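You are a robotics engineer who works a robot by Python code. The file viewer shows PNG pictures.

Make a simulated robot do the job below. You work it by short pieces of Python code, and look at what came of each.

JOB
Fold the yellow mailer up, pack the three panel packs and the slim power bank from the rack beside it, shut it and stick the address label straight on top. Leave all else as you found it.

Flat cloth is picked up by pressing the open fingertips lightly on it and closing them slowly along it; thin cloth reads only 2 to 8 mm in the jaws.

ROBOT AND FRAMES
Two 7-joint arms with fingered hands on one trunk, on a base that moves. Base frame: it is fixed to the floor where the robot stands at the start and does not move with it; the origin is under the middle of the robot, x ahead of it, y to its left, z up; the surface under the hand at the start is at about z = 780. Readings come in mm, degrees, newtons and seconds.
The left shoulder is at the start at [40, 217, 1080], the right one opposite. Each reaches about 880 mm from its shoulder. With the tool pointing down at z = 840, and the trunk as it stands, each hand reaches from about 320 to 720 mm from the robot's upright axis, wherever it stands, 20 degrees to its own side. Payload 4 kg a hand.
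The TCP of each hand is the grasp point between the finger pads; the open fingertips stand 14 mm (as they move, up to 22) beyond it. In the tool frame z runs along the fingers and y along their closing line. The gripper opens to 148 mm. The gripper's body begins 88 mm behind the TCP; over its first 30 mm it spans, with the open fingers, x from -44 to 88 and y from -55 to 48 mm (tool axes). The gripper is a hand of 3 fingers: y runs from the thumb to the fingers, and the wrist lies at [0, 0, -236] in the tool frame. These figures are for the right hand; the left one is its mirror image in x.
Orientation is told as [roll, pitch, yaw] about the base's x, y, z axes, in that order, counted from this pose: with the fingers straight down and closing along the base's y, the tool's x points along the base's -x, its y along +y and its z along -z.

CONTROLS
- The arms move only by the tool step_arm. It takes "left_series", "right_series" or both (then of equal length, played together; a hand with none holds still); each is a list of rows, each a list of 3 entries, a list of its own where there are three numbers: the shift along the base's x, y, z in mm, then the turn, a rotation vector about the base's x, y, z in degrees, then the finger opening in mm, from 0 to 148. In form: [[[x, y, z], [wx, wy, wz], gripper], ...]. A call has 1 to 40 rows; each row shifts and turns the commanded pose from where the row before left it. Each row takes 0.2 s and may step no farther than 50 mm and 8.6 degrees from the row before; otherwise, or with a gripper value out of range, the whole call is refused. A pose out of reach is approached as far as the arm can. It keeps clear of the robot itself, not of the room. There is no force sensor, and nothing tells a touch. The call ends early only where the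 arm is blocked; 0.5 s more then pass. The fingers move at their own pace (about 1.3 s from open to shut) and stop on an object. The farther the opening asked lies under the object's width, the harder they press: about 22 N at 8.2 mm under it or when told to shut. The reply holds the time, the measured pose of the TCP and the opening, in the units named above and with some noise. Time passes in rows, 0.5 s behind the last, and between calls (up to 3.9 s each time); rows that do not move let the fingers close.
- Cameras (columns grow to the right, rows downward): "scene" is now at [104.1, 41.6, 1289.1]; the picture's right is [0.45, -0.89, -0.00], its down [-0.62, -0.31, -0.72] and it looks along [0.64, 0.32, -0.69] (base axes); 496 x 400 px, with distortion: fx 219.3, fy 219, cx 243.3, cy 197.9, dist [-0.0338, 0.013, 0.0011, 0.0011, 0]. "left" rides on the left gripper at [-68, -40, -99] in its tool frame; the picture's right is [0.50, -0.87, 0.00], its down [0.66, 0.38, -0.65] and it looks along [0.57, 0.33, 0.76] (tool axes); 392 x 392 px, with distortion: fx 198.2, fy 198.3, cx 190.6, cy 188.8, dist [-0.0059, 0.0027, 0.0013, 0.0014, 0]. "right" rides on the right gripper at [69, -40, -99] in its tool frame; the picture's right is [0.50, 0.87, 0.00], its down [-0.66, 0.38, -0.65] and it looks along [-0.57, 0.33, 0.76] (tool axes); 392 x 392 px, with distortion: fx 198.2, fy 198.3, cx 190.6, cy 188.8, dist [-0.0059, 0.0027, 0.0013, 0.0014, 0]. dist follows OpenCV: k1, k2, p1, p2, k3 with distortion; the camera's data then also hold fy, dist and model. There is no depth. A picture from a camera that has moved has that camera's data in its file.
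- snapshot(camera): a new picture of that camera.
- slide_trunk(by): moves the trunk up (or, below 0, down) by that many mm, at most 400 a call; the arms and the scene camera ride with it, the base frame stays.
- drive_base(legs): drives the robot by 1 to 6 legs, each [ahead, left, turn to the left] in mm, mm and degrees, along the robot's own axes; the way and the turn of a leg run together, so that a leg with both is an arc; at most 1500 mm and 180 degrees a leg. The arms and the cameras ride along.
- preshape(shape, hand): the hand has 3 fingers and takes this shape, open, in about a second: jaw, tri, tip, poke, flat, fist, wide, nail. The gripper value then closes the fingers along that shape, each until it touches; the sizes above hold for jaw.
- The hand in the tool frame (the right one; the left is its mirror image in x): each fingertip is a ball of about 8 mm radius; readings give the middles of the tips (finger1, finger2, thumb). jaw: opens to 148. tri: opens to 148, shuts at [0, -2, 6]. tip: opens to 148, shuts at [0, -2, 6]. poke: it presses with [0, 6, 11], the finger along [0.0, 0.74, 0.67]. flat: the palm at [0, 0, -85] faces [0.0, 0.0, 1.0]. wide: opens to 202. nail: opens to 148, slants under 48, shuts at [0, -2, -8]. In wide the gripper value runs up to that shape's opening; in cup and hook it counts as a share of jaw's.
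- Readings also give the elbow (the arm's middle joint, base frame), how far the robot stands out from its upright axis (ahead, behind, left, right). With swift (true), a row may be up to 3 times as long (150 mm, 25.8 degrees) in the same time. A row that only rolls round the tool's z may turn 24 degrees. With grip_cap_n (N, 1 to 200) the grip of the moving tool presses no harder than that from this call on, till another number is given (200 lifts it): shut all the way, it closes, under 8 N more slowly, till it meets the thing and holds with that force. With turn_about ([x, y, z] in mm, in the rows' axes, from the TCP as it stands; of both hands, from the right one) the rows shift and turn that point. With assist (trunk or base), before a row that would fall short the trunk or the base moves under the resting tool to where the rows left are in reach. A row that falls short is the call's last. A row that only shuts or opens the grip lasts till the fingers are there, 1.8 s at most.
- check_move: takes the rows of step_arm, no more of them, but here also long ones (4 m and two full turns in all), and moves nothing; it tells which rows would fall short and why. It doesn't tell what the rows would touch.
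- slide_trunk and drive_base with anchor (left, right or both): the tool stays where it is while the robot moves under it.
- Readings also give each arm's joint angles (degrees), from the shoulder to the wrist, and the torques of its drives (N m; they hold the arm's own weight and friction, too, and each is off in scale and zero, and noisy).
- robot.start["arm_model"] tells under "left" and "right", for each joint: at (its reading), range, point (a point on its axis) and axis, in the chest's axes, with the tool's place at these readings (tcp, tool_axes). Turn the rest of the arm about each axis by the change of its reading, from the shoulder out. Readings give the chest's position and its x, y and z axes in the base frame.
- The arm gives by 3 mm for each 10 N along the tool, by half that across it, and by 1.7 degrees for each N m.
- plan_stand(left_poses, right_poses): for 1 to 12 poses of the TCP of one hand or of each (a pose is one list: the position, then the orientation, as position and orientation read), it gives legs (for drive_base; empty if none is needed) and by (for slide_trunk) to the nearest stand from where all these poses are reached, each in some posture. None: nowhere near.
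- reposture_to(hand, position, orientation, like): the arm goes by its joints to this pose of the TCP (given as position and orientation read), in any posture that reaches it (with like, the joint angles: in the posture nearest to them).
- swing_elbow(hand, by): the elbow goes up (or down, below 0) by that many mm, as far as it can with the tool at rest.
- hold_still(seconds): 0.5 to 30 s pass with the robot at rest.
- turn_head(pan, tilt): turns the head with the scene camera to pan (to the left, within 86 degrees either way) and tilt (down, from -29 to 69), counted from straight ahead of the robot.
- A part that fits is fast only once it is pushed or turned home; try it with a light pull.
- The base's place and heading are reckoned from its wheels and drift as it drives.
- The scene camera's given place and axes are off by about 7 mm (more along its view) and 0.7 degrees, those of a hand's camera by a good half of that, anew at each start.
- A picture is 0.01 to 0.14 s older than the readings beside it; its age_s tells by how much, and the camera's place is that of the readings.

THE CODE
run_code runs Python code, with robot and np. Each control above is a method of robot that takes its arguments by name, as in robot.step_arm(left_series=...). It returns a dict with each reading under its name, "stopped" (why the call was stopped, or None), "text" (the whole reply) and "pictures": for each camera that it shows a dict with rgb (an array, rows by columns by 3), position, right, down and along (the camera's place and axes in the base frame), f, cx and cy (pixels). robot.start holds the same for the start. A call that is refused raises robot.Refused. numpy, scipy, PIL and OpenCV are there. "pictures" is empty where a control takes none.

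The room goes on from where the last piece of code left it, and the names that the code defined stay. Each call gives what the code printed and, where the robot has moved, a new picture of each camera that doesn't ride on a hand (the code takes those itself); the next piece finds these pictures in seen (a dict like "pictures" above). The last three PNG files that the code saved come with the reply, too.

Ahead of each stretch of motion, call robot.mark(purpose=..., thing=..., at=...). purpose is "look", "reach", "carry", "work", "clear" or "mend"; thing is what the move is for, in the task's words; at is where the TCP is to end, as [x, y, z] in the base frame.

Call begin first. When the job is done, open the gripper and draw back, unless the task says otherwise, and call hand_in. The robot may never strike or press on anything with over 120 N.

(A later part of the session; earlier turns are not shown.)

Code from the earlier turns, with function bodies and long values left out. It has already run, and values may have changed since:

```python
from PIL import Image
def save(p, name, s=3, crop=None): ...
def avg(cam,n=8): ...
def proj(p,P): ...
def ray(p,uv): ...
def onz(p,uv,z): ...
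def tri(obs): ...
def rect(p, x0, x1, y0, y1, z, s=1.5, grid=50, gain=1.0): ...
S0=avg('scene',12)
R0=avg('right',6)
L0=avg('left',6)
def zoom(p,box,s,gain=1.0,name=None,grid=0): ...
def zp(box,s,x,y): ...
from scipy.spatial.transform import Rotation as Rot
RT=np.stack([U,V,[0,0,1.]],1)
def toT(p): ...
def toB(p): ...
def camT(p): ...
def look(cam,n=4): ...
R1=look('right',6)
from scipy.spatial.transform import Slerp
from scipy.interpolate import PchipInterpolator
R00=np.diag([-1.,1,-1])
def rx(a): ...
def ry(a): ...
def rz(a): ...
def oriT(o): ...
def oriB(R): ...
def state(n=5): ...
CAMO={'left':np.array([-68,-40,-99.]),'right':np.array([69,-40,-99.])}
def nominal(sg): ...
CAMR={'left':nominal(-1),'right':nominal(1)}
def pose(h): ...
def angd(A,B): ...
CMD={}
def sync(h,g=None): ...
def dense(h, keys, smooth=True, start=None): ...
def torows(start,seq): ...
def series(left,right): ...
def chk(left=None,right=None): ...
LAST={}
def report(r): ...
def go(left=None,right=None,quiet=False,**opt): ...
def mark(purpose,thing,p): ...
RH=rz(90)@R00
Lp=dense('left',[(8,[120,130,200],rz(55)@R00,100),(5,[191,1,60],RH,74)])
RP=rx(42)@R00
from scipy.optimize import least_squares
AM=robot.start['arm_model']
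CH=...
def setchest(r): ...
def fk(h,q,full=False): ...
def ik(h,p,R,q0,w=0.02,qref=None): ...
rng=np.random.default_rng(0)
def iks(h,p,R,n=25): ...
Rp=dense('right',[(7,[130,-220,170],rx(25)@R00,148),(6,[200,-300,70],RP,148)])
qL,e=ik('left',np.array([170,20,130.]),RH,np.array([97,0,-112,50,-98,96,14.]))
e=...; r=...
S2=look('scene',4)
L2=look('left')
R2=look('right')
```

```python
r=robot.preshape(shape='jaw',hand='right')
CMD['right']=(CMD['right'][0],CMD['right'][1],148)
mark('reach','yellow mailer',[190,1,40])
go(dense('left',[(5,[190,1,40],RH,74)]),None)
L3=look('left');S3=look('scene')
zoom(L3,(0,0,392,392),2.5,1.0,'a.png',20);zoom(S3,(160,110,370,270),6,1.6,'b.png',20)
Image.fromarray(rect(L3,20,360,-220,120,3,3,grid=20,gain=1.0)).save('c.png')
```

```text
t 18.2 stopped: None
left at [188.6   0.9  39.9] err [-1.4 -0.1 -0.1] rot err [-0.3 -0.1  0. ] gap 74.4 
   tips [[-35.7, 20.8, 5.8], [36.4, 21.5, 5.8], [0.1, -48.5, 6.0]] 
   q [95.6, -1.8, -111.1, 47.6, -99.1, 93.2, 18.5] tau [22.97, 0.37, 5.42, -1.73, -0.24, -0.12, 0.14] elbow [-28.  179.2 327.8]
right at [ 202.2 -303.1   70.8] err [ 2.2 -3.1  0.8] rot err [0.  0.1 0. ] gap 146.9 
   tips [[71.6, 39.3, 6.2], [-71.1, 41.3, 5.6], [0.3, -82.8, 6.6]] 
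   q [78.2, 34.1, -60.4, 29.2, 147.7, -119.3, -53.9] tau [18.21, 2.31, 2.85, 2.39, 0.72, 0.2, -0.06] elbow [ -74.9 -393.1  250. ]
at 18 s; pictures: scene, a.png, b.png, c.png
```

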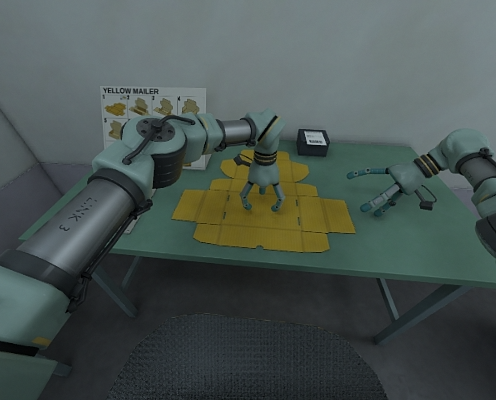

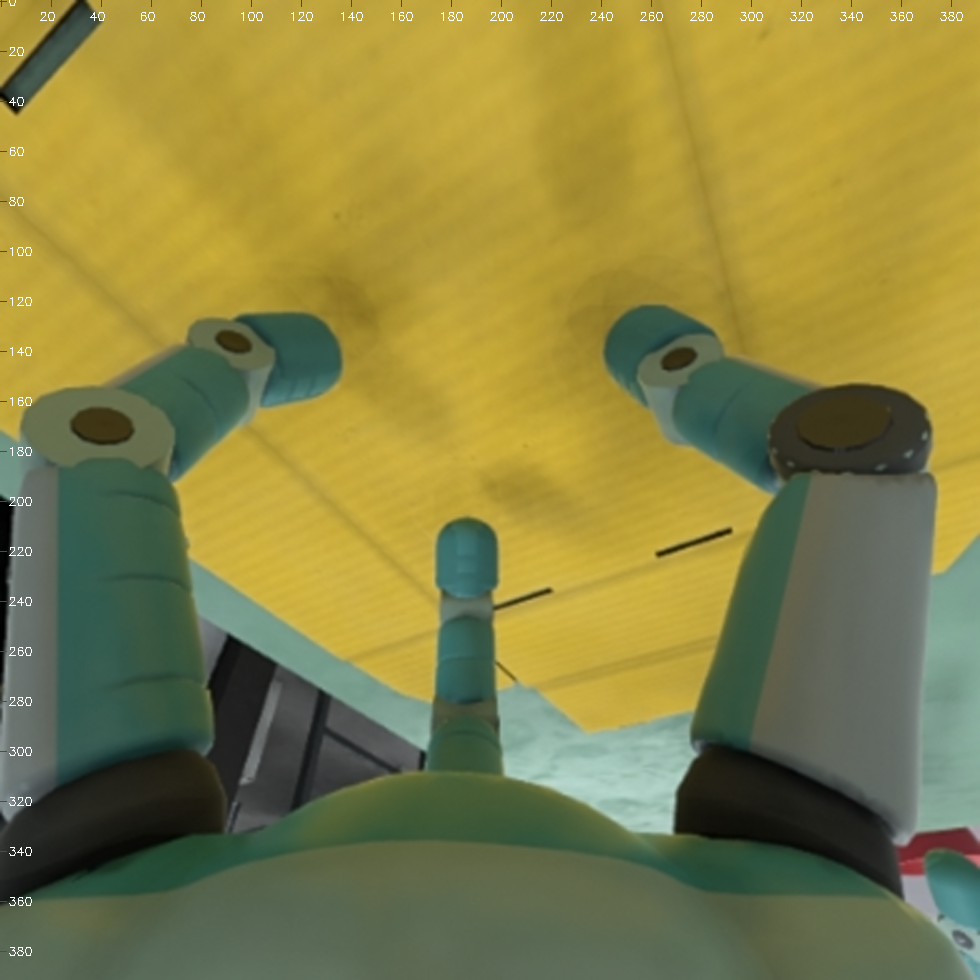

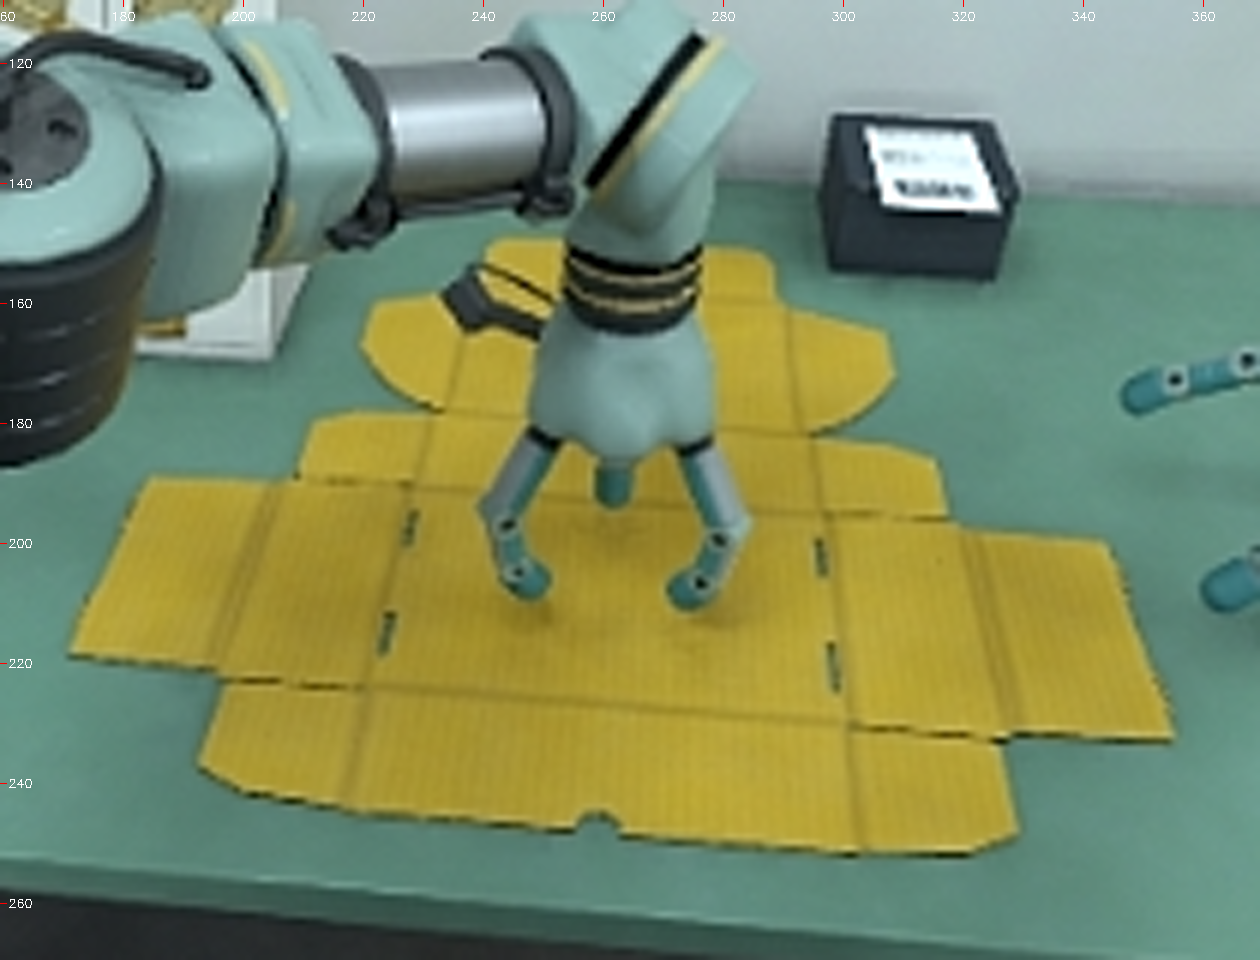

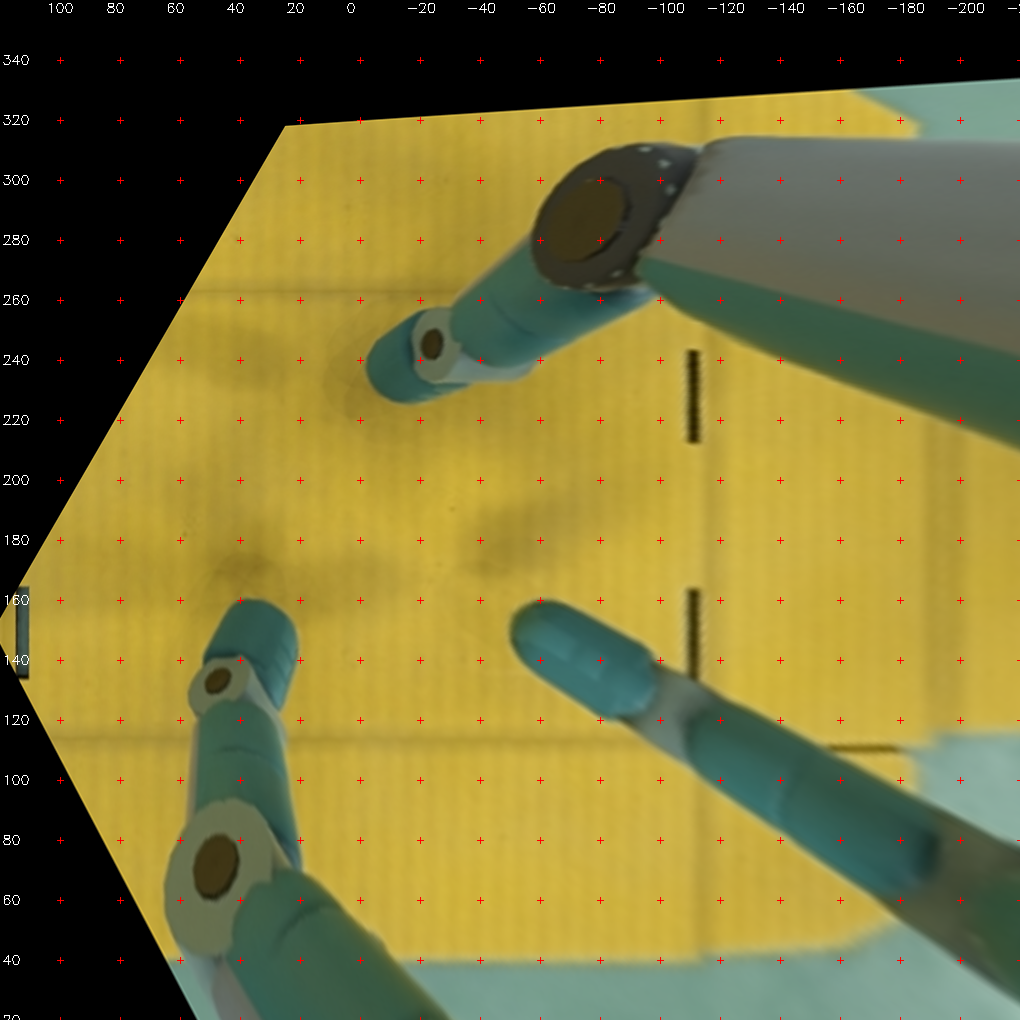

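```python
R0t=camT(R0);L0t=camT(L0);S0t=camT(S0)
OBS=[]
def add(p,cam,org,s,d,stand=1):
    for k,v in d.items(): OBS.append((p,cam,stand,k,zp(org,s,*v)))
add(R1,'right',(0,0),3,dict(aFR=(247,161),aFL=(706,425),aBL=(562,606),sFR=(241,254),sFL=(657,473),sBL=(585,567),iFL=(894,549),iBL=(745,675),eFL=(878,403),lidL=(505,663),tuckL=(430,757)))
add(R2,'right',(0,0),2.5,dict(iFR=(546,52),iBR=(357,432),aFR=(731,190),sFR=(678,261),sBR=(585,377),lidR=(490,491),wingR=(370,596)))
add(L2,'left',(0,0),2.5,dict(aFL=(213,130),sFL=(294,76),aFR=(502,509),aBR=(756,407),sFR=(554,482),sBR=(685,429),iFR=(601,621),lidR=(912,330)))
add(L3,'left',(0,0),2.5,dict(sBR=(694,542),iFR=(589,732),sFL=(49,55)))
add(R0t,'right',(130,0),5,dict(iFR=(626,32),iBR=(186,497),aBR=(495,847),aBL=(790,1152),sBR=(592,795),lidR=(350,965),lidL=(648,1212),tuckL=(412,1311),wingR=(38,1026),eFR=(1061,147)),0)
add(L0t,'left',(0,0),4,dict(eFL=(322,207)),0)
add(S3,'scene',(160,110),6,dict(iFL=(69,653),iBL=(149,478),iFR=(1174,740),iBR=(1109,543),aFL=(365,686),aFR=(849,724),aBR=(836,510),aBL=(414,485),sFL=(387,633),sBL=(410,526),sFR=(833,667),sBR=(821,557),lidR=(812,434),lidL=(443,410),wingR=(887,331),eFL=(198,762),eFR=(1019,831)))
names=sorted({o[3] for o in OBS})
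MNT={c:np.zeros(6) for c in ('left','right','scene')}
def fix(p,m):
    M=np.stack([p['right'],p['down'],p['along']],1);M2=M@Rot.from_rotvec(np.radians(m[3:])).as_matrix()
    q=dict(p);q['position']=p['position']+M@m[:3];q['right'],q['down'],q['along']=M2.T;return q
def drift(p,d):
    q=dict(p);R=rz(d[2]);c=np.array([-256,-426,0.])
    q['position']=R@(p['position']-c)+c+[d[0],d[1],0]
    for k in ('right','down','along'):q[k]=R@p[k]
    return q
P0={n:np.mean([onz(o[0],[o[4]],3)[0][:2] for o in OBS if o[3]==n],0) for n in names}
def bundle(zprior=(3,10)):
    def un(x): return {'left':x[0:6],'right':x[6:12],'scene':x[12:18]},x[18:21],x[21],dict(zip(names,x[22:].reshape(-1,2)))
    def f(x):
        m,d,z,P=un(x);res=[]
        for p,cam,stand,k,uv in OBS:
            q=fix(p,m[cam])
            if stand==0:q=drift(q,d)
            res+=list((proj(q,[*P[k],z])[0]-uv)/0.5)
        for c,(a,b) in (('left',(2.5,.3)),('right',(2.5,.3)),('scene',(5,.5))): res+=list(m[c][:3]/a)+list(m[c][3:]/b)
        res+=list(d/[6,6,.4])+[(z-zprior[0])/zprior[1]]
        return np.array(res)
    x0=np.r_[np.zeros(21),3,np.concatenate([P0[n] for n in names])]
    s=least_squares(f,x0,loss='soft_l1');m,d,z,P=un(s.x)
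    sd=np.sqrt(np.diag(np.linalg.inv(s.jac.T@s.jac)))
    print('rms',np.sqrt(np.mean(s.fun[:2*len(OBS)]**2))*.5,'z',z,'+-',sd[21],'drift',d)
    for c in m:print(c,np.round(m[c],2).tolist())
    return m,d,z,P
m,d,z,P=bundle()
for k in names:print(k,P[k])
```

```text
rms 0.38483863442380545 z 2.633056475677771 +- 1.1752566228626435 drift [1.1 0.8 0.1]
left [2.48, 1.07, -2.74, 0.27, 0.19, 0.13]
right [1.23, -2.21, -2.57, 0.24, -0.28, -0.11]
scene [3.79, 5.78, 11.41, -0.13, -0.43, -0.66]
aBL [269.8 117.2]
aBR [ 270.3 -120.2]
aFL [112.7 117.3]
aFR [ 113.6 -118.8]
eFL [ 58.5 187.4]
eFR [  58.5 -190.7]
iBL [262.1 273.5]
iBR [ 261.6 -274.9]
iFL [121.  272.6]
iFR [ 121.3 -276.1]
lidL [342.7 110.5]
lidR [ 345.6 -112.4]
sBL [232.  113.4]
sBR [ 232.2 -114.7]
sFL [151.7 113.5]
sFR [ 151.4 -114.5]
tuckL [491.  107.7]
wingR [ 462.1 -174.9]
at 18 s; pictures: none, as the robot has not moved
```

```python
MNT.update(m)
def lookraw(cam,n=4): return camT(avg(cam,n))
def look(cam,n=4):
    p=lookraw(cam,n); q=fix(p,MNT[cam]); q['raw']=p; q['cam']=cam; return q
e=onz(fix(R1,MNT['right']),[zp((0,0),3,590,0),zp((0,0),3,1175,468)],0);print('edge R',e)
e=onz(fix(L2,MNT['left']),[zp((0,0),2.5,0,128),zp((0,0),2.5,610,779)],0);print('edge L',e)
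e=onz(fix(S3,MNT['scene']),[zp((160,110),6,0,858),zp((160,110),6,1259,932)],0);print('edge S',e)
def force(h,r,r0):
    q=np.array(r[h+'_joint angles']);P,R,pts,axs=fk(h,q,True)
    J=np.array([np.cross(a,(P-p)/1000) for a,p in zip(axs,pts)])
    dt=np.array(r[h+'_joint torques'])-np.array(r0[h+'_joint torques'])
    w=1/np.array([.5,.6,.3,.35,.1,.08,.05])
    return -np.linalg.lstsq(J*w[:,None],dt*w,rcond=None)[0]   # force on the hand
rfree=LAST['r']
r=go(dense('left',[(2,[190,0,22],RH,74),(2,[190,0,15],RH,74)]),None)
print('F',force('left',r,rfree))
```

```text
edge R [[  2.5 -21.8   0. ]
 [  1.5 364.5   0. ]]
edge L [[  40.8  159.2    0. ]
 [  -3.1 -643.     0. ]]
edge S [[  -0.5  262.6    0. ]
 [  19.4 -284.5    0. ]]
t 19.3 stopped: None
left at [187.2   0.4  18.9] err [-2.8  0.4  3.9] rot err [-0.2 -0.1  0. ] gap 73.4 
   tips [[-38.6, 21.4, 6.0], [39.7, 21.7, 6.1], [0.2, -44.2, 5.9]] 
   q [93.3, -2.5, -111.4, 46.2, -99.6, 91.4, 18.8] tau [19.39, -0.24, 3.47, -1.3, -0.16, 0.0, 0.02] elbow [-25.7 177.9 312.2]
right at [ 201.7 -303.2   71.1] err [ 1.7 -3.2  1.1] rot err [0.  0.1 0. ] gap 146.9 
   tips [[71.6, 39.3, 6.2], [-71.1, 41.3, 5.6], [0.3, -82.8, 6.6]] 
   q [78.2, 34.1, -60.4, 29.1, 147.7, -119.4, -54.0] tau [18.13, 1.49, 3.01, 1.64, 0.63, 0.23, -0.02] elbow [ -74.9 -393.1  250. ]
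F [ 0.5 -0.4  6.7]
at 19 s; pictures: scene
```

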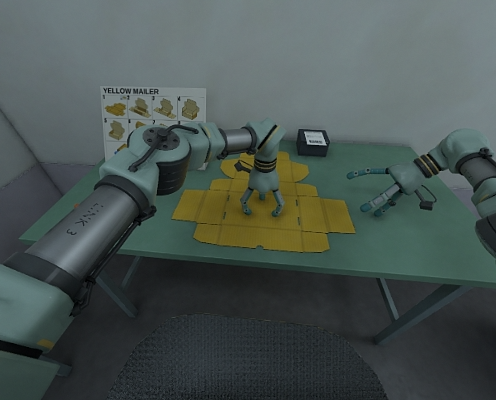

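```python
def unit(v): v=np.array(v,float); return v/np.linalg.norm(v)
def aim(z,up,ang):
    # tool z along z; the tool-plane direction at angle ang (deg from tool x) points toward 'up'
    z=unit(z);a=unit(np.array(up,float)-z*(z@np.array(up,float)));b=np.cross(z,a)
    c,s=np.cos(np.radians(ang)),np.sin(np.radians(ang))
    return np.stack([c*a-s*b,s*a+c*b,z],1)
def dirv(az,el): return np.array([np.cos(np.radians(az))*np.cos(np.radians(el)),np.sin(np.radians(az))*np.cos(np.radians(el)),-np.sin(np.radians(el))])
def about(p,R,c,M): return np.array(c)+M@(np.array(p)-c),M@R
PIV=np.array([4.5,0,-3.9])
pL0=np.array([0,0,15.])
Lp=dense('left',[(2,[165,0,15],RH,74),(5,[25,0,15],RH,74),(2,pL0,RH,74)],smooth=False)
for a in (3,8,13,17): Lp.append((*about(pL0,RH,PIV,ry(-a)),74))
RF=aim(dirv(70,18),ry(-15)@[0,0,1],30)
Rp=dense('right',[(5,[195,-285,100],Slerp([0,1],Rot.from_matrix([RP,RF]))(.4).as_matrix(),90),(8,[180,-235,62],RF,60)])
chk(Lp,Rp)
mark('work','yellow mailer',Lp[-1][0])
```

```text
left_series 13 max step 28.0 mm 5.0 deg
right_series 13 max step 13.3 mm 5.2 deg
every row is in reach
at 19 s; pictures: scene
```

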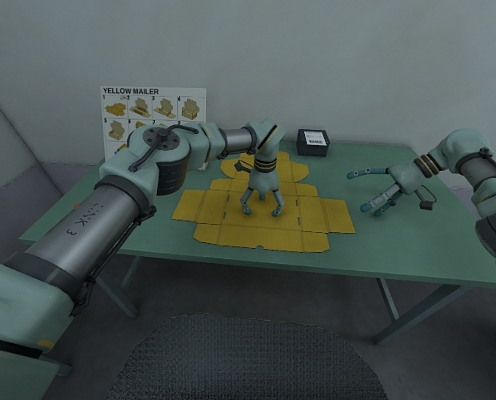

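```python
r=go(Lp[:9],Rp[:9]); print('F',force('left',r,rfree))
S4=look('scene');L4=look('left')
Image.fromarray(rect(S4,-200,450,-400,400,3,1.5,grid=50,gain=1.6)).save('a.png')
Image.fromarray(rect(L4,-170,170,-220,120,3,3,grid=20,gain=1.0)).save('b.png')
```

```text
t 22.9 stopped: None
left at [-1.   1.7 14.9] err [-1.   1.7 -0.1] rot err [0.1 0.1 0. ] gap 74.2 
   tips [[-38.6, 22.4, 6.9], [39.5, 23.8, 5.7], [0.2, -44.2, 5.9]] 
   q [97.8, 11.5, -108.9, 104.9, -111.4, 84.5, 67.0] tau [19.93, 1.01, 7.15, -0.84, -0.19, 0.04, 0.07] elbow [-28.6 267.6 342.3]
right at [ 186.1 -265.    94.7] err [-2.5 -0.7  2.3] rot err [ 0.2 -0.  -0.2] gap 74.7 
   tips [[38.9, 21.5, 6.8], [-39.1, 21.8, 6.4], [-0.5, -46.1, 7.3]] 
   q [57.5, 43.1, -37.2, 56.9, 148.0, -100.0, -14.4] tau [15.02, 6.51, 4.59, 3.99, 0.78, 0.47, 0.03] elbow [-139.8 -448.3  172. ]
F [ 1.3  0.5 -0.7]
at 23 s; pictures: scene, a.png, b.png
```

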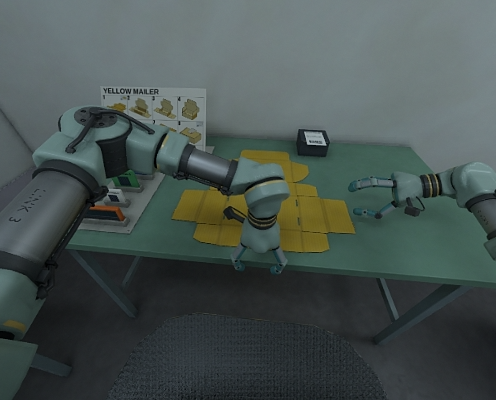

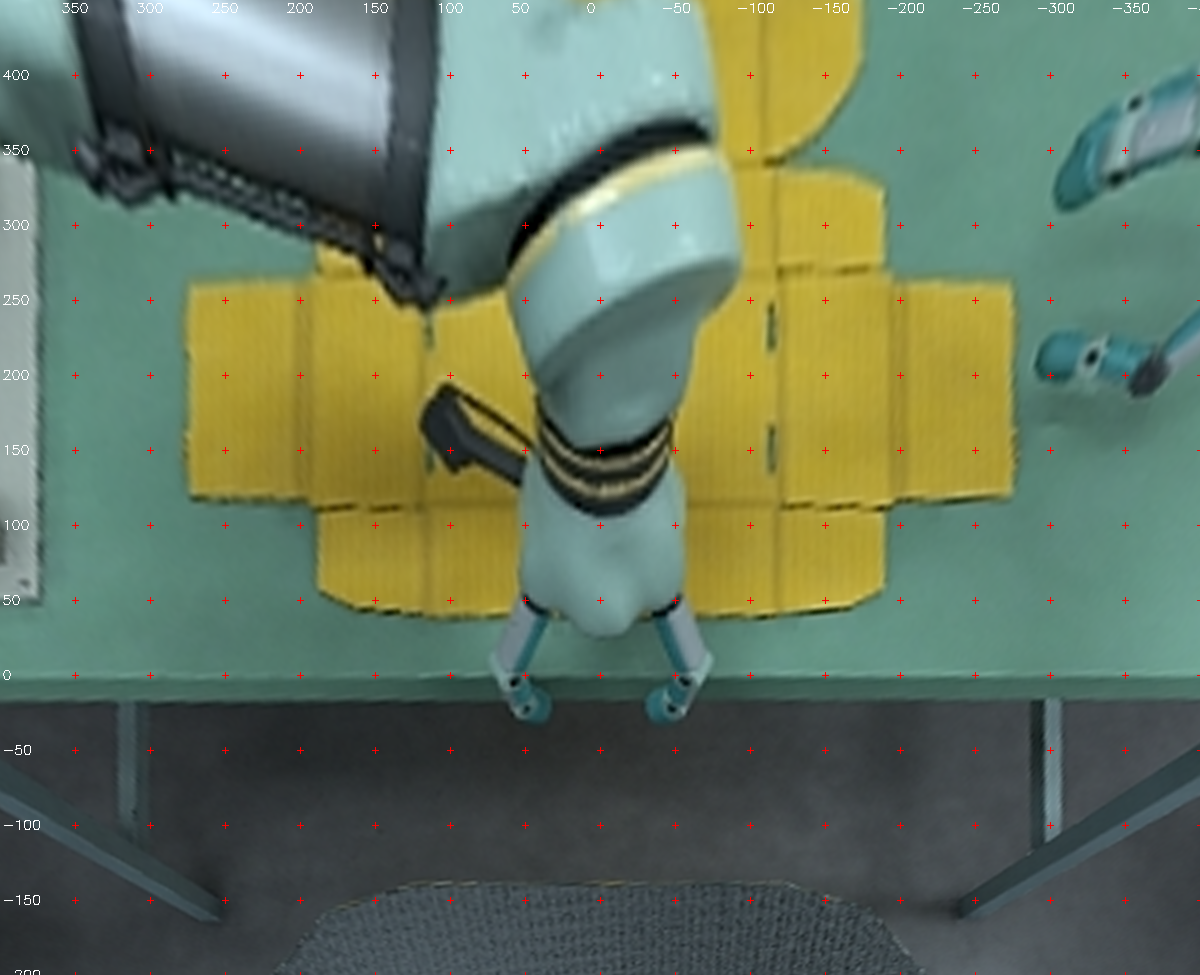

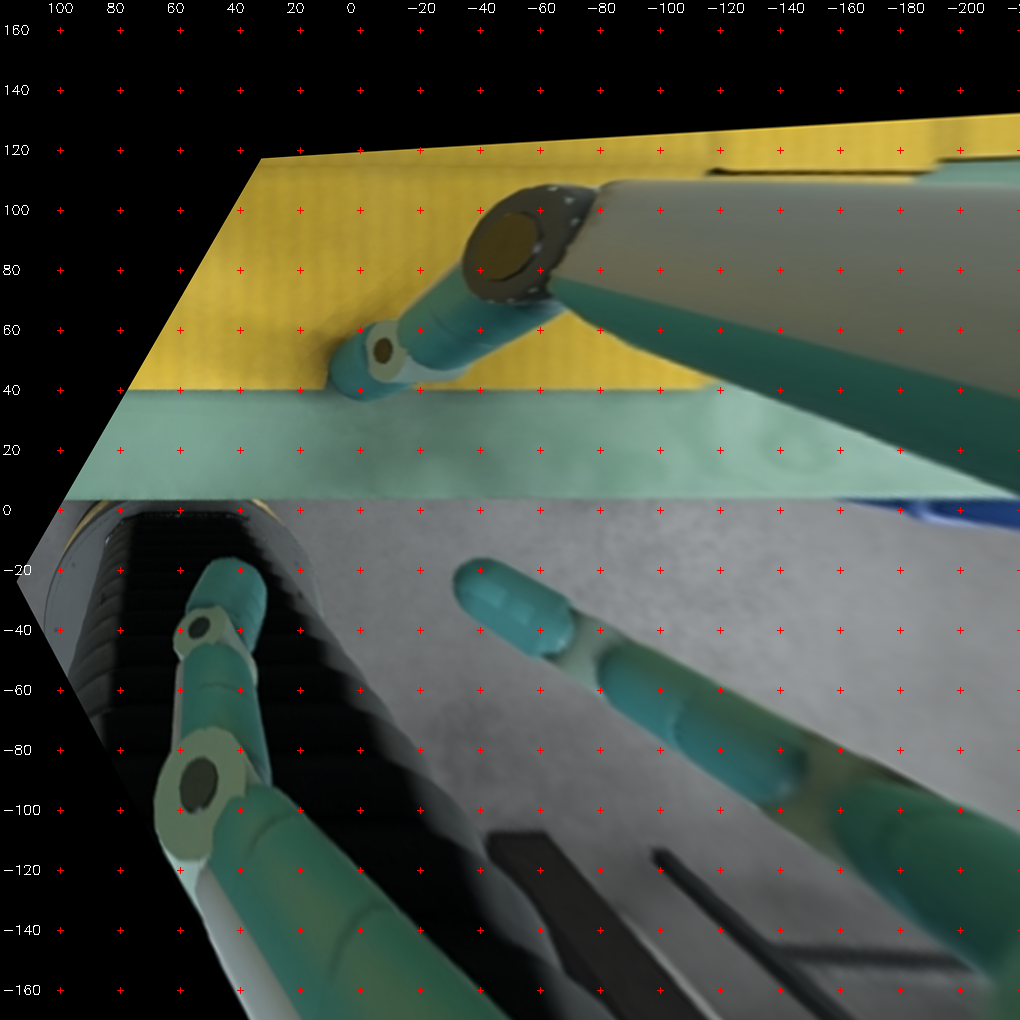

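```python
def toolcam(h,p):
    q=dict(p);q['position']=CAMO[h].copy();q['right'],q['down'],q['along']=CAMR[h].T;return fix(q,MNT[h])
def joint(h,p,uv,az,off):
    c=toolcam(h,p);d=ray(c,[uv])[0];e=np.array([np.cos(np.radians(az)),np.sin(np.radians(az)),0]);n=np.array([-e[1],e[0],0])
    sg=np.sign(c['position']@n);t=(sg*off-c['position']@n)/(d@n);X=c['position']+t*d;return np.array([X@e,X[2]])
z25=lambda x,y:zp((0,0),2.5,x,y)
for nm,h,az,off,uv in [('148 f PIP','left',150,10,(55,423)),('148 f DIP','left',150,9,(97,294)),('148 t PIP','left',-90,11,(849,424)),('148 t DIP','left',-90,9,(826,293)),
  ('74 f PIP','left',150,10,(102,425)),('74 f DIP','left',150,9,(233,341)),('74 t PIP','left',-90,11,(843,422)),('74 t DIP','left',-90,9,(679,358)),
  ('poke t PIP','right',-90,11,(335,505)),('poke t DIP','right',-90,9,(430,439)),('148 base','left',150,10,(100,800)),('148 tbase','left',-90,10,(800,800))]:
    print(nm,joint(h,L2 if h=='left' else R2,z25(*uv),az,off))
print(proj(toolcam('left',L2),[[-70.8,40.6,6.2],[70.3,40.4,5.9],[0.2,-81.4,6.2]])*2.5)
print(proj(toolcam('left',L2),[[-35.7,20.8,5.8],[36.4,21.5,5.8],[0.1,-48.5,6.0]])*2.5)
zoom(R2,(130,0,260,200),6,1.3,'a.png',10);
```

```text
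148 f PIP [ 67.  -47.3]
148 f DIP [ 78.9 -14.8]
148 t PIP [ 66.3 -48.6]
148 t DIP [ 79.5 -15.9]
74 f PIP [ 62.7 -44.7]
74 f DIP [ 56.9 -10.6]
74 t PIP [ 65.9 -47.9]
74 t DIP [ 53.9 -15.3]
poke t PIP [ 32.7 -41. ]
poke t DIP [16.9 -9.9]
148 base [ 41.  -87.2]
148 tbase [ 42.2 -87.5]
[[135.7 285.6]
 [467.4 610.8]
 [784.4 286.3]]
[[314.4 369.9]
 [464.2 542.1]
 [637.8 355.2]]
at 23 s; pictures: a.png
```

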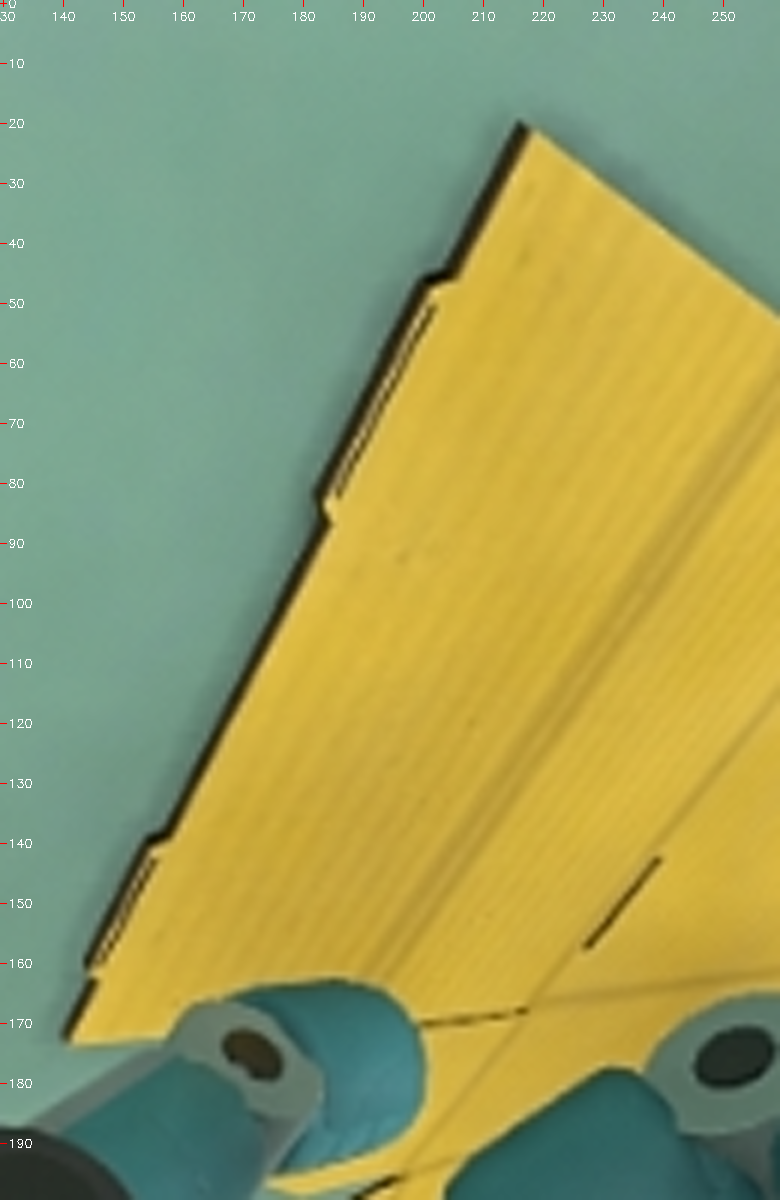

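```python
FAZ={'f1':30,'f2':150,'th':-90}
def chain(g):
    r=8+g/2
    pip=(np.interp(r,[8,28,44.5,82],[40,55,64,66.5]),np.interp(r,[8,28,44.5,82],[-41,-43,-46,-48]))
    dip=(np.interp(r,[8,28,44.5,82],[24,41,55,79]),np.interp(r,[8,28,44.5,82],[-9,-11,-12,-15]))
    return [(37,-93),pip,dip,(r,6)]
def fpt(az,g,i=3):
    r,z=chain(g)[i];return np.array([r*np.cos(np.radians(az)),r*np.sin(np.radians(az)),z])
def tcp_for(tip,R,az,g,i=3): return np.array(tip,float)-R@fpt(az,g,i)
def show(h,p,R,g):
    for az in (30,150,-90): print('  finger',az,*[p+R@fpt(az,g,i) for i in (3,2,1,0)])
    print('  cam',p+R@(CAMO[h]+[0,0,-8]),'wrist',p+R@[0,0,-236])
def rot(axis,a): return Rot.from_rotvec(unit(axis)*np.radians(a)).as_matrix()
RLh=rot([-.5,-.866,0],30)@rz(120)@R00
print(RLh[:,2]); 
RRh=aim(dirv(35,55),[0,0,1],55)
for az in (30,150,-90): print(az,RLh@fpt(az,74),RRh@fpt(az,74))
pLh=tcp_for([276,233,8.5],RLh,30,74);pRh=tcp_for([276,-235,8.5],RRh,-90,74)
show('left',pLh,RLh,74);show('right',pRh,RRh,74)
up=np.array([0,0,1.])
mid=lambda A,B,t:Slerp([0,1],Rot.from_matrix([A,B]))(t).as_matrix()
Lp=dense('left',[(2,[10,8,55],mid(RH,RLh,.1),74),(8,pLh+[-25,-10,45],RLh,74),(3,pLh+8*up,RLh,74),(2,pLh,RLh,74)])
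Rp=dense('right',[(10,pRh+[-15,-5,50],RRh,74),(3,pRh+8*up,RRh,74),(2,pRh,RRh,74)])
chk(Lp,Rp)
```

```text
[ 0.4 -0.3 -0.9]
30 [ -0.  -45.    6.1] [19.3 36.7 18.5]
150 [-31.2  18.  -27.7] [ 25.9 -36.6  -7.2]
-90 [39.  22.5  6.1] [-36.7   5.8 -26.1]
  finger 30 [276.  233.    8.5] [267.6 227.5  26.7] [252.4 227.6  58.3] [233.6 265.5  92.2]
  finger 150 [244.9 296.  -25.3] [229.3 305.  -14.8] [208.1 317.2  10.3] [208.  317.3  64.5]
  finger -90 [315.  300.5   8.5] [315.5 310.5  26.7] [307.8 323.7  58.3] [265.6 321.   92.2]
  cam [234.8 381.   75.7] wrist [173.8 337.  206.8]
  finger 30 [ 332.  -204.1   53. ] [ 327.3 -202.1   73.2] [ 314.5 -206.5  105.5] [ 282.6 -242.8  130. ]
  finger 150 [ 338.6 -277.4   27.4] [ 335.4 -292.2   41.7] [ 323.9 -310.8   69.1] [ 288.  -303.1  108.9]
  finger -90 [ 276.  -235.     8.5] [ 258.5 -240.1   18.4] [ 234.8 -250.5   42.2] [ 236.5 -268.2   93.4]
  cam [ 221.4 -207.7  126.1] wrist [ 201.8 -318.4  227.9]
left_series 15 max step 60.2 mm 4.7 deg
right_series 15 max step 19.5 mm 5.4 deg
every row is in reach
at 23 s; pictures: scene
```

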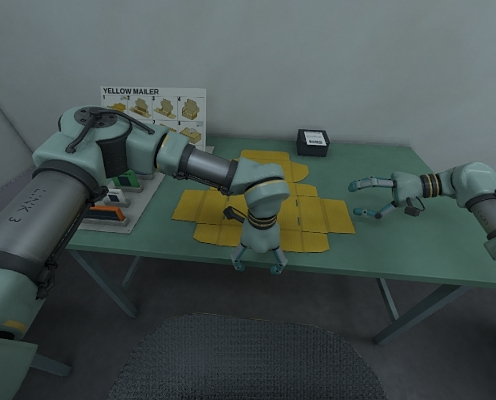

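```python
pLh=tcp_for([276,233,8.5],RLh,150,74);show('left',pLh,RLh,74)
Lp=dense('left',[(2,[15,10,55],mid(RH,RLh,.1),74),(9,pLh+[-25,-10,45],RLh,74),(3,pLh+10*up,RLh,74)])
Rp=dense('right',[(11,pRh+[-15,-5,50],RRh,74),(3,pRh+10*up,RRh,74)])
chk(Lp,Rp)
mark('reach','yellow mailer',pLh)
rf=go(Lp,Rp)
r=go(dense('left',[(2,pLh,None,None)]),dense('right',[(2,pRh,None,None)]))
print(force('left',r,rf),force('right',r,rf))
def tips(h,r=None):
    r=r or LAST['r'];p,R=pose(h);return p+np.array(r[h+'_fingertips'])@R.T
print(tips('left'),tips('right'))
L5=look('left');R5=look('right')
zoom(L5,(0,0,392,392),2.5,1.0,'a.png',20);zoom(R5,(0,0,392,392),2.5,1.2,'b.png',20);
```

```text
finger 30 [307.1 170.   42.3] [298.7 164.6  60.5] [283.5 164.6  92.1] [264.7 202.5 126. ]
  finger 150 [276.  233.    8.5] [260.4 242.   19. ] [239.2 254.2  44. ] [239.1 254.3  98.2]
  finger -90 [346.1 237.5  42.2] [346.6 247.5  60.5] [339.  260.7  92.1] [296.8 258.  126. ]
  cam [266.  318.  109.4] wrist [205.  274.  240.6]
left_series 14 max step 48.7 mm 4.2 deg
right_series 14 max step 17.7 mm 4.9 deg
every row is in reach
t 27.1 stopped: None
left at [306.6 214.4  44.9] err [-0.5 -0.6 -1.3] rot err [ 0.2  0.2 -0. ] gap 74.3 
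   tips [[-38.6, 22.4, 6.9], [39.5, 23.8, 5.7], [0.2, -44.2, 5.9]] 
   q [87.9, 29.4, -95.6, 57.4, -103.7, 62.5, 40.3] tau [22.87, -0.42, 6.65, -0.23, -0.2, -0.37, 0.12] elbow [-56.3 372.2 285.1]
right at [ 308.5 -244.1   46.6] err [-4.3 -3.3  2. ] rot err [-0.1 -0.2 -0.2] gap 75.0 
   tips [[38.9, 21.5, 6.8], [-39.1, 21.8, 6.4], [-0.5, -46.1, 7.3]] 
   q [72.6, 32.7, -61.0, 57.6, 97.5, -75.1, 39.3] tau [18.33, 2.02, 5.0, 2.1, 0.28, 0.33, 0.0] elbow [ -76.3 -387.8  218.2]
t 28.5 stopped: None
left at [306.6 215.6  35.5] err [-0.5  0.5 -0.7] rot err [ 0.2  0.2 -0.1] gap 74.3 
   tips [[-38.6, 22.4, 6.9], [39.5, 23.8, 5.7], [0.2, -44.2, 5.9]] 
   q [87.0, 29.5, -95.5, 57.5, -103.9, 61.6, 40.6] tau [22.78, 0.0, 6.76, -0.4, -0.17, -0.35, 0.07] elbow [-57.4 376.6 279.1]
right at [ 311.1 -242.9   38.1] err [-1.6 -2.1  3.6] rot err [-0.2 -0.1 -0.2] gap 75.0 
   tips [[38.9, 21.5, 6.8], [-39.1, 21.8, 6.4], [-0.5, -46.1, 7.3]] 
   q [71.8, 32.3, -60.8, 56.6, 96.9, -74.1, 38.1] tau [18.71, 2.04, 4.35, 1.98, 0.25, 0.47, -0.02] elbow [ -76.7 -385.4  211.4]
[ 0.3 -0.2 -0.2] [-1.4 -0.4  0.8]
[[276.  233.2   7.4]
 [305.6 169.5  41.6]
 [345.  237.4  41.5]] [[ 330.  -205.9   55.3]
 [ 336.5 -279.6   30.4]
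 [ 274.1 -237.1   10.2]]
at 29 s; pictures: scene, a.png, b.png
```

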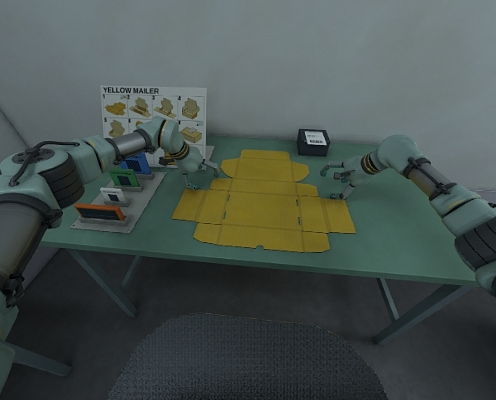

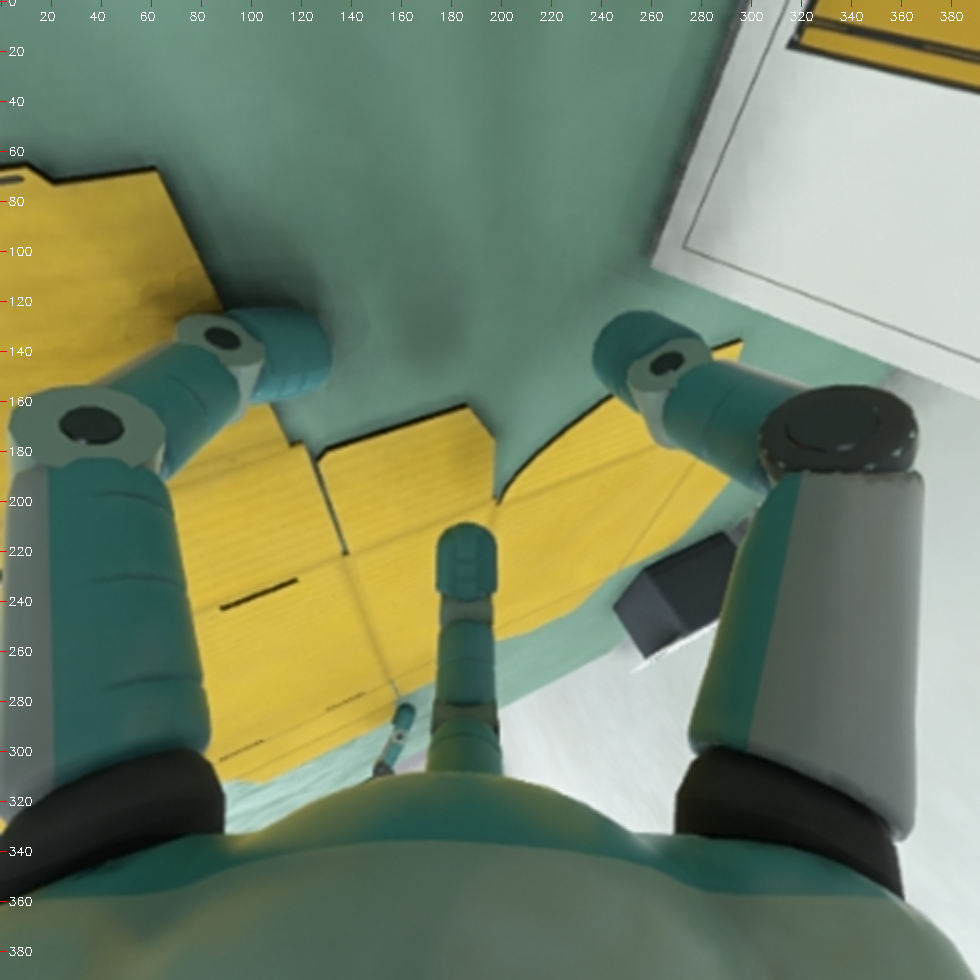

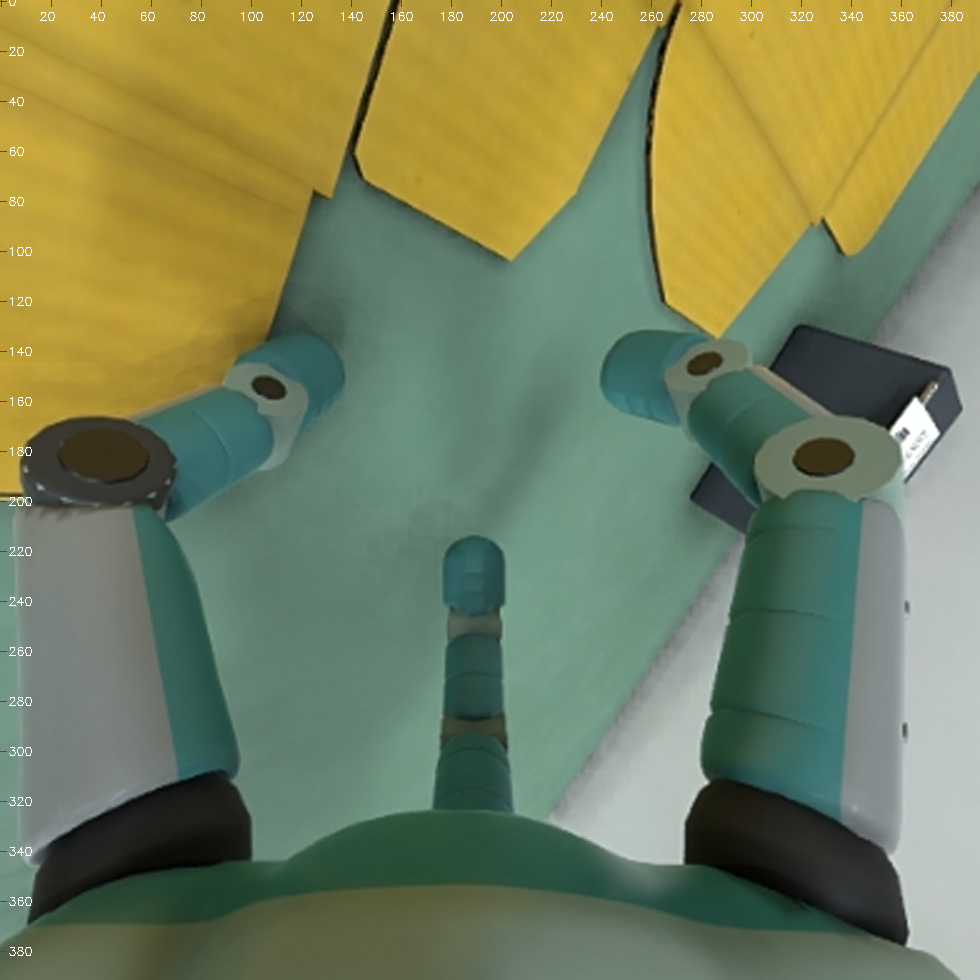

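```python
r=go(dense('left',[(1,pLh-3*up,None,None)]),dense('right',[(1,pRh-3*up,None,None)]))
print(force('left',r,rf),force('right',r,rf))
print(tips('left'),tips('right'))
```

```text
t 29.4 stopped: None
left at [305.6 215.7  33. ] err [-1.5  0.7 -0.1] rot err [0.2 0.2 0. ] gap 73.4 
   tips [[-38.7, 21.4, 4.6], [39.5, 23.8, 5.7], [0.2, -44.2, 5.9]] 
   q [86.7, 29.2, -95.5, 56.8, -103.7, 61.6, 40.2] tau [21.9, -0.73, 5.9, -0.53, -0.19, -0.33, 0.01] elbow [-57.7 375.7 279.2]
right at [ 310.  -244.4   35.7] err [-2.8 -3.6  4.1] rot err [-0.1  0.  -0.1] gap 73.4 
   tips [[38.9, 21.5, 6.8], [-39.1, 21.8, 6.4], [-0.1, -44.0, 6.0]] 
   q [71.7, 32.0, -60.7, 55.9, 97.1, -74.1, 37.6] tau [16.51, 1.53, 3.94, 1.6, 0.06, 0.28, 0.03] elbow [ -74.9 -380.4  212.6]
[-0.8  0.2  2. ] [-2.6 -0.5  3.8]
[[274.8 234.5   7.2]
 [304.7 169.7  39.1]
 [344.  237.7  39. ]] [[ 328.8 -207.4   52.9]
 [ 335.4 -281.    27.9]
 [ 274.1 -238.8   10.1]]
at 29 s; pictures: scene
```

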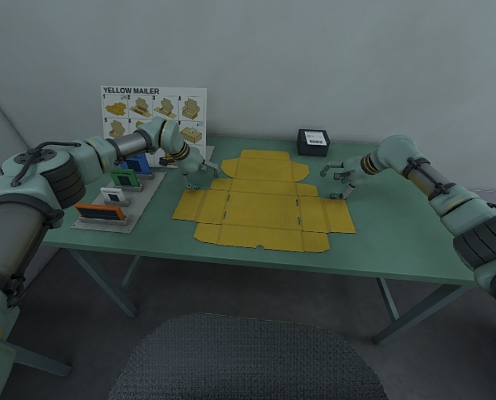

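```python
pl=CMD['left'][0];pr=CMD['right'][0]
d=np.array([-158,0,-.5])
Lp=dense('left',[(2,pl+[-12,0,-.5],None,None),(7,pl+d*[.95,1,1],None,None),(1,pl+d,None,None)],smooth=False)
Rp=dense('right',[(2,pr+[-12,0,-.5],None,None),(7,pr+d*[.95,1,1],None,None),(1,pr+d,None,None)],smooth=False)
mark('work','yellow mailer',pl+d)
r=go(Lp,Rp)
print(force('left',r,rf),force('right',r,rf))
print(tips('left'),tips('right'))
S5=look('scene')
Image.fromarray(rect(S5,-200,450,-400,400,3,1.5,grid=50,gain=1.6)).save('a.png')
```

```text
t 32.1 stopped: None
left at [146.7 214.8  35.4] err [-2.5 -0.2  2.7] rot err [ 0.4 -0.  -0.2] gap 73.7 
   tips [[-39.3, 22.2, 5.7], [39.5, 23.8, 5.7], [0.2, -44.2, 5.9]] 
   q [90.5, 50.1, -101.9, 106.4, -126.2, 61.7, 76.5] tau [14.72, 0.38, 5.44, 0.5, 0.14, 0.27, 0.1] elbow [-133.5  481.9  296.9]
right at [ 151.5 -242.7   35.8] err [-3.2 -1.9  4.8] rot err [-0.   0.  -0.3] gap 74.9 
   tips [[38.9, 21.5, 6.8], [-39.1, 21.8, 6.4], [-0.2, -45.3, 6.5]] 
   q [62.6, 55.2, -64.2, 105.0, 88.8, -72.9, 67.6] tau [10.78, 4.69, 3.99, 1.71, 0.52, -0.21, 0.03] elbow [-177.1 -495.7  206. ]
[-0.4  1.2  8.1] [1.5 0.7 5.1]
[[115.6 233.5   8. ]
 [145.6 168.7  41.3]
 [185.1 236.6  41.6]] [[ 170.5 -205.8   53.1]
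 [ 176.8 -279.3   28. ]
 [ 114.8 -236.7    9.1]]
at 32 s; pictures: scene, a.png
```

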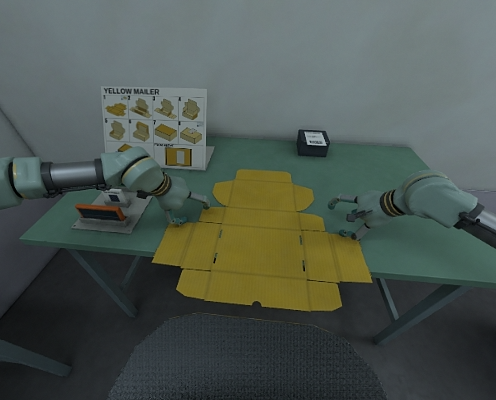

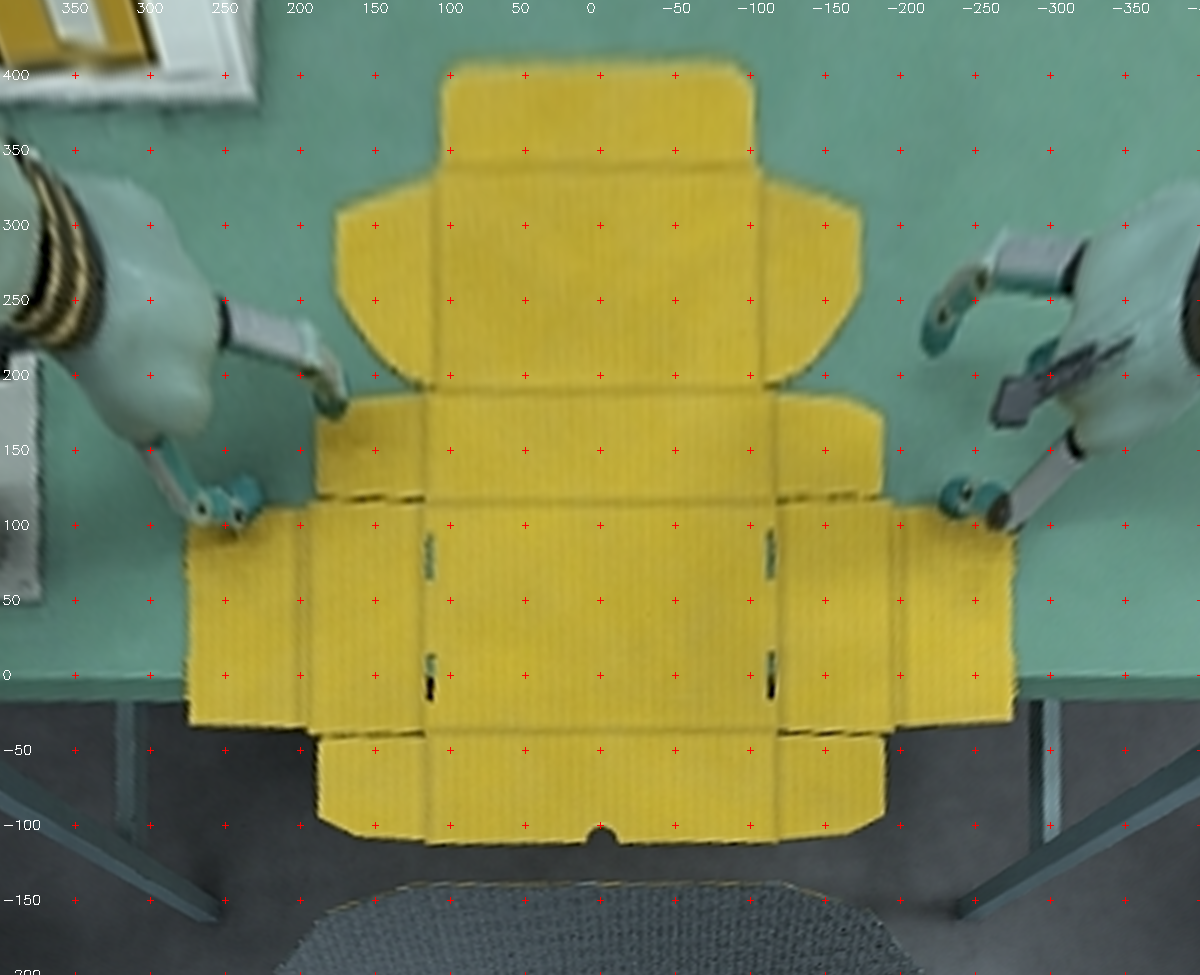

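```python
pl=CMD['left'][0];pr=CMD['right'][0]
pL0=np.array([-2,0,15.5])
Lp=dense('left',[(2,pl+[2,-8,30],mid(RLh,RH,.1),74),(6,[5,20,55],RH,74),(2,pL0+8*up,RH,74),(1,pL0,RH,74)])
RF=aim(dirv(65,15),ry(-10)@up,30)
Rp=dense('right',[(2,pr+[8,-2,25],mid(RRh,RF,.1),74),(9,[215,-228,66],RF,66)])
chk(Lp,Rp)
mark('reach','yellow mailer',pL0)
r=go(Lp,Rp);print(tips('left'))
PIV=np.array([3.5,0,-3.5])
Lp=[(*about(pL0,RH,PIV,ry(-a)),74) for a in (2,6,10,13,14)]
mark('work','yellow mailer',Lp[-1][0])
r=go(Lp,None);print(tips('left'))
S6=look('scene');R6=look('right')
zoom(S6,(130,120,430,340),4,1.6,'a.png',20);zoom(R6,(0,0,392,392),3,1.2,'b.png',20);
```

```text
left_series 11 max step 53.7 mm 6.3 deg
right_series 11 max step 16.0 mm 4.6 deg
every row is in reach
Traceback (most recent call last):
  File "code23", line 9, in <module>
    r=go(Lp,Rp);print(tips('left'))
  File "code10", line 62, in go
    r=robot.step_arm(**{k:v[i:i+40] for k,v in kw.items()},**opt)
Refused: row 5 steps farther than a row can; nothing moved
at 32 s; pictures: scene
```

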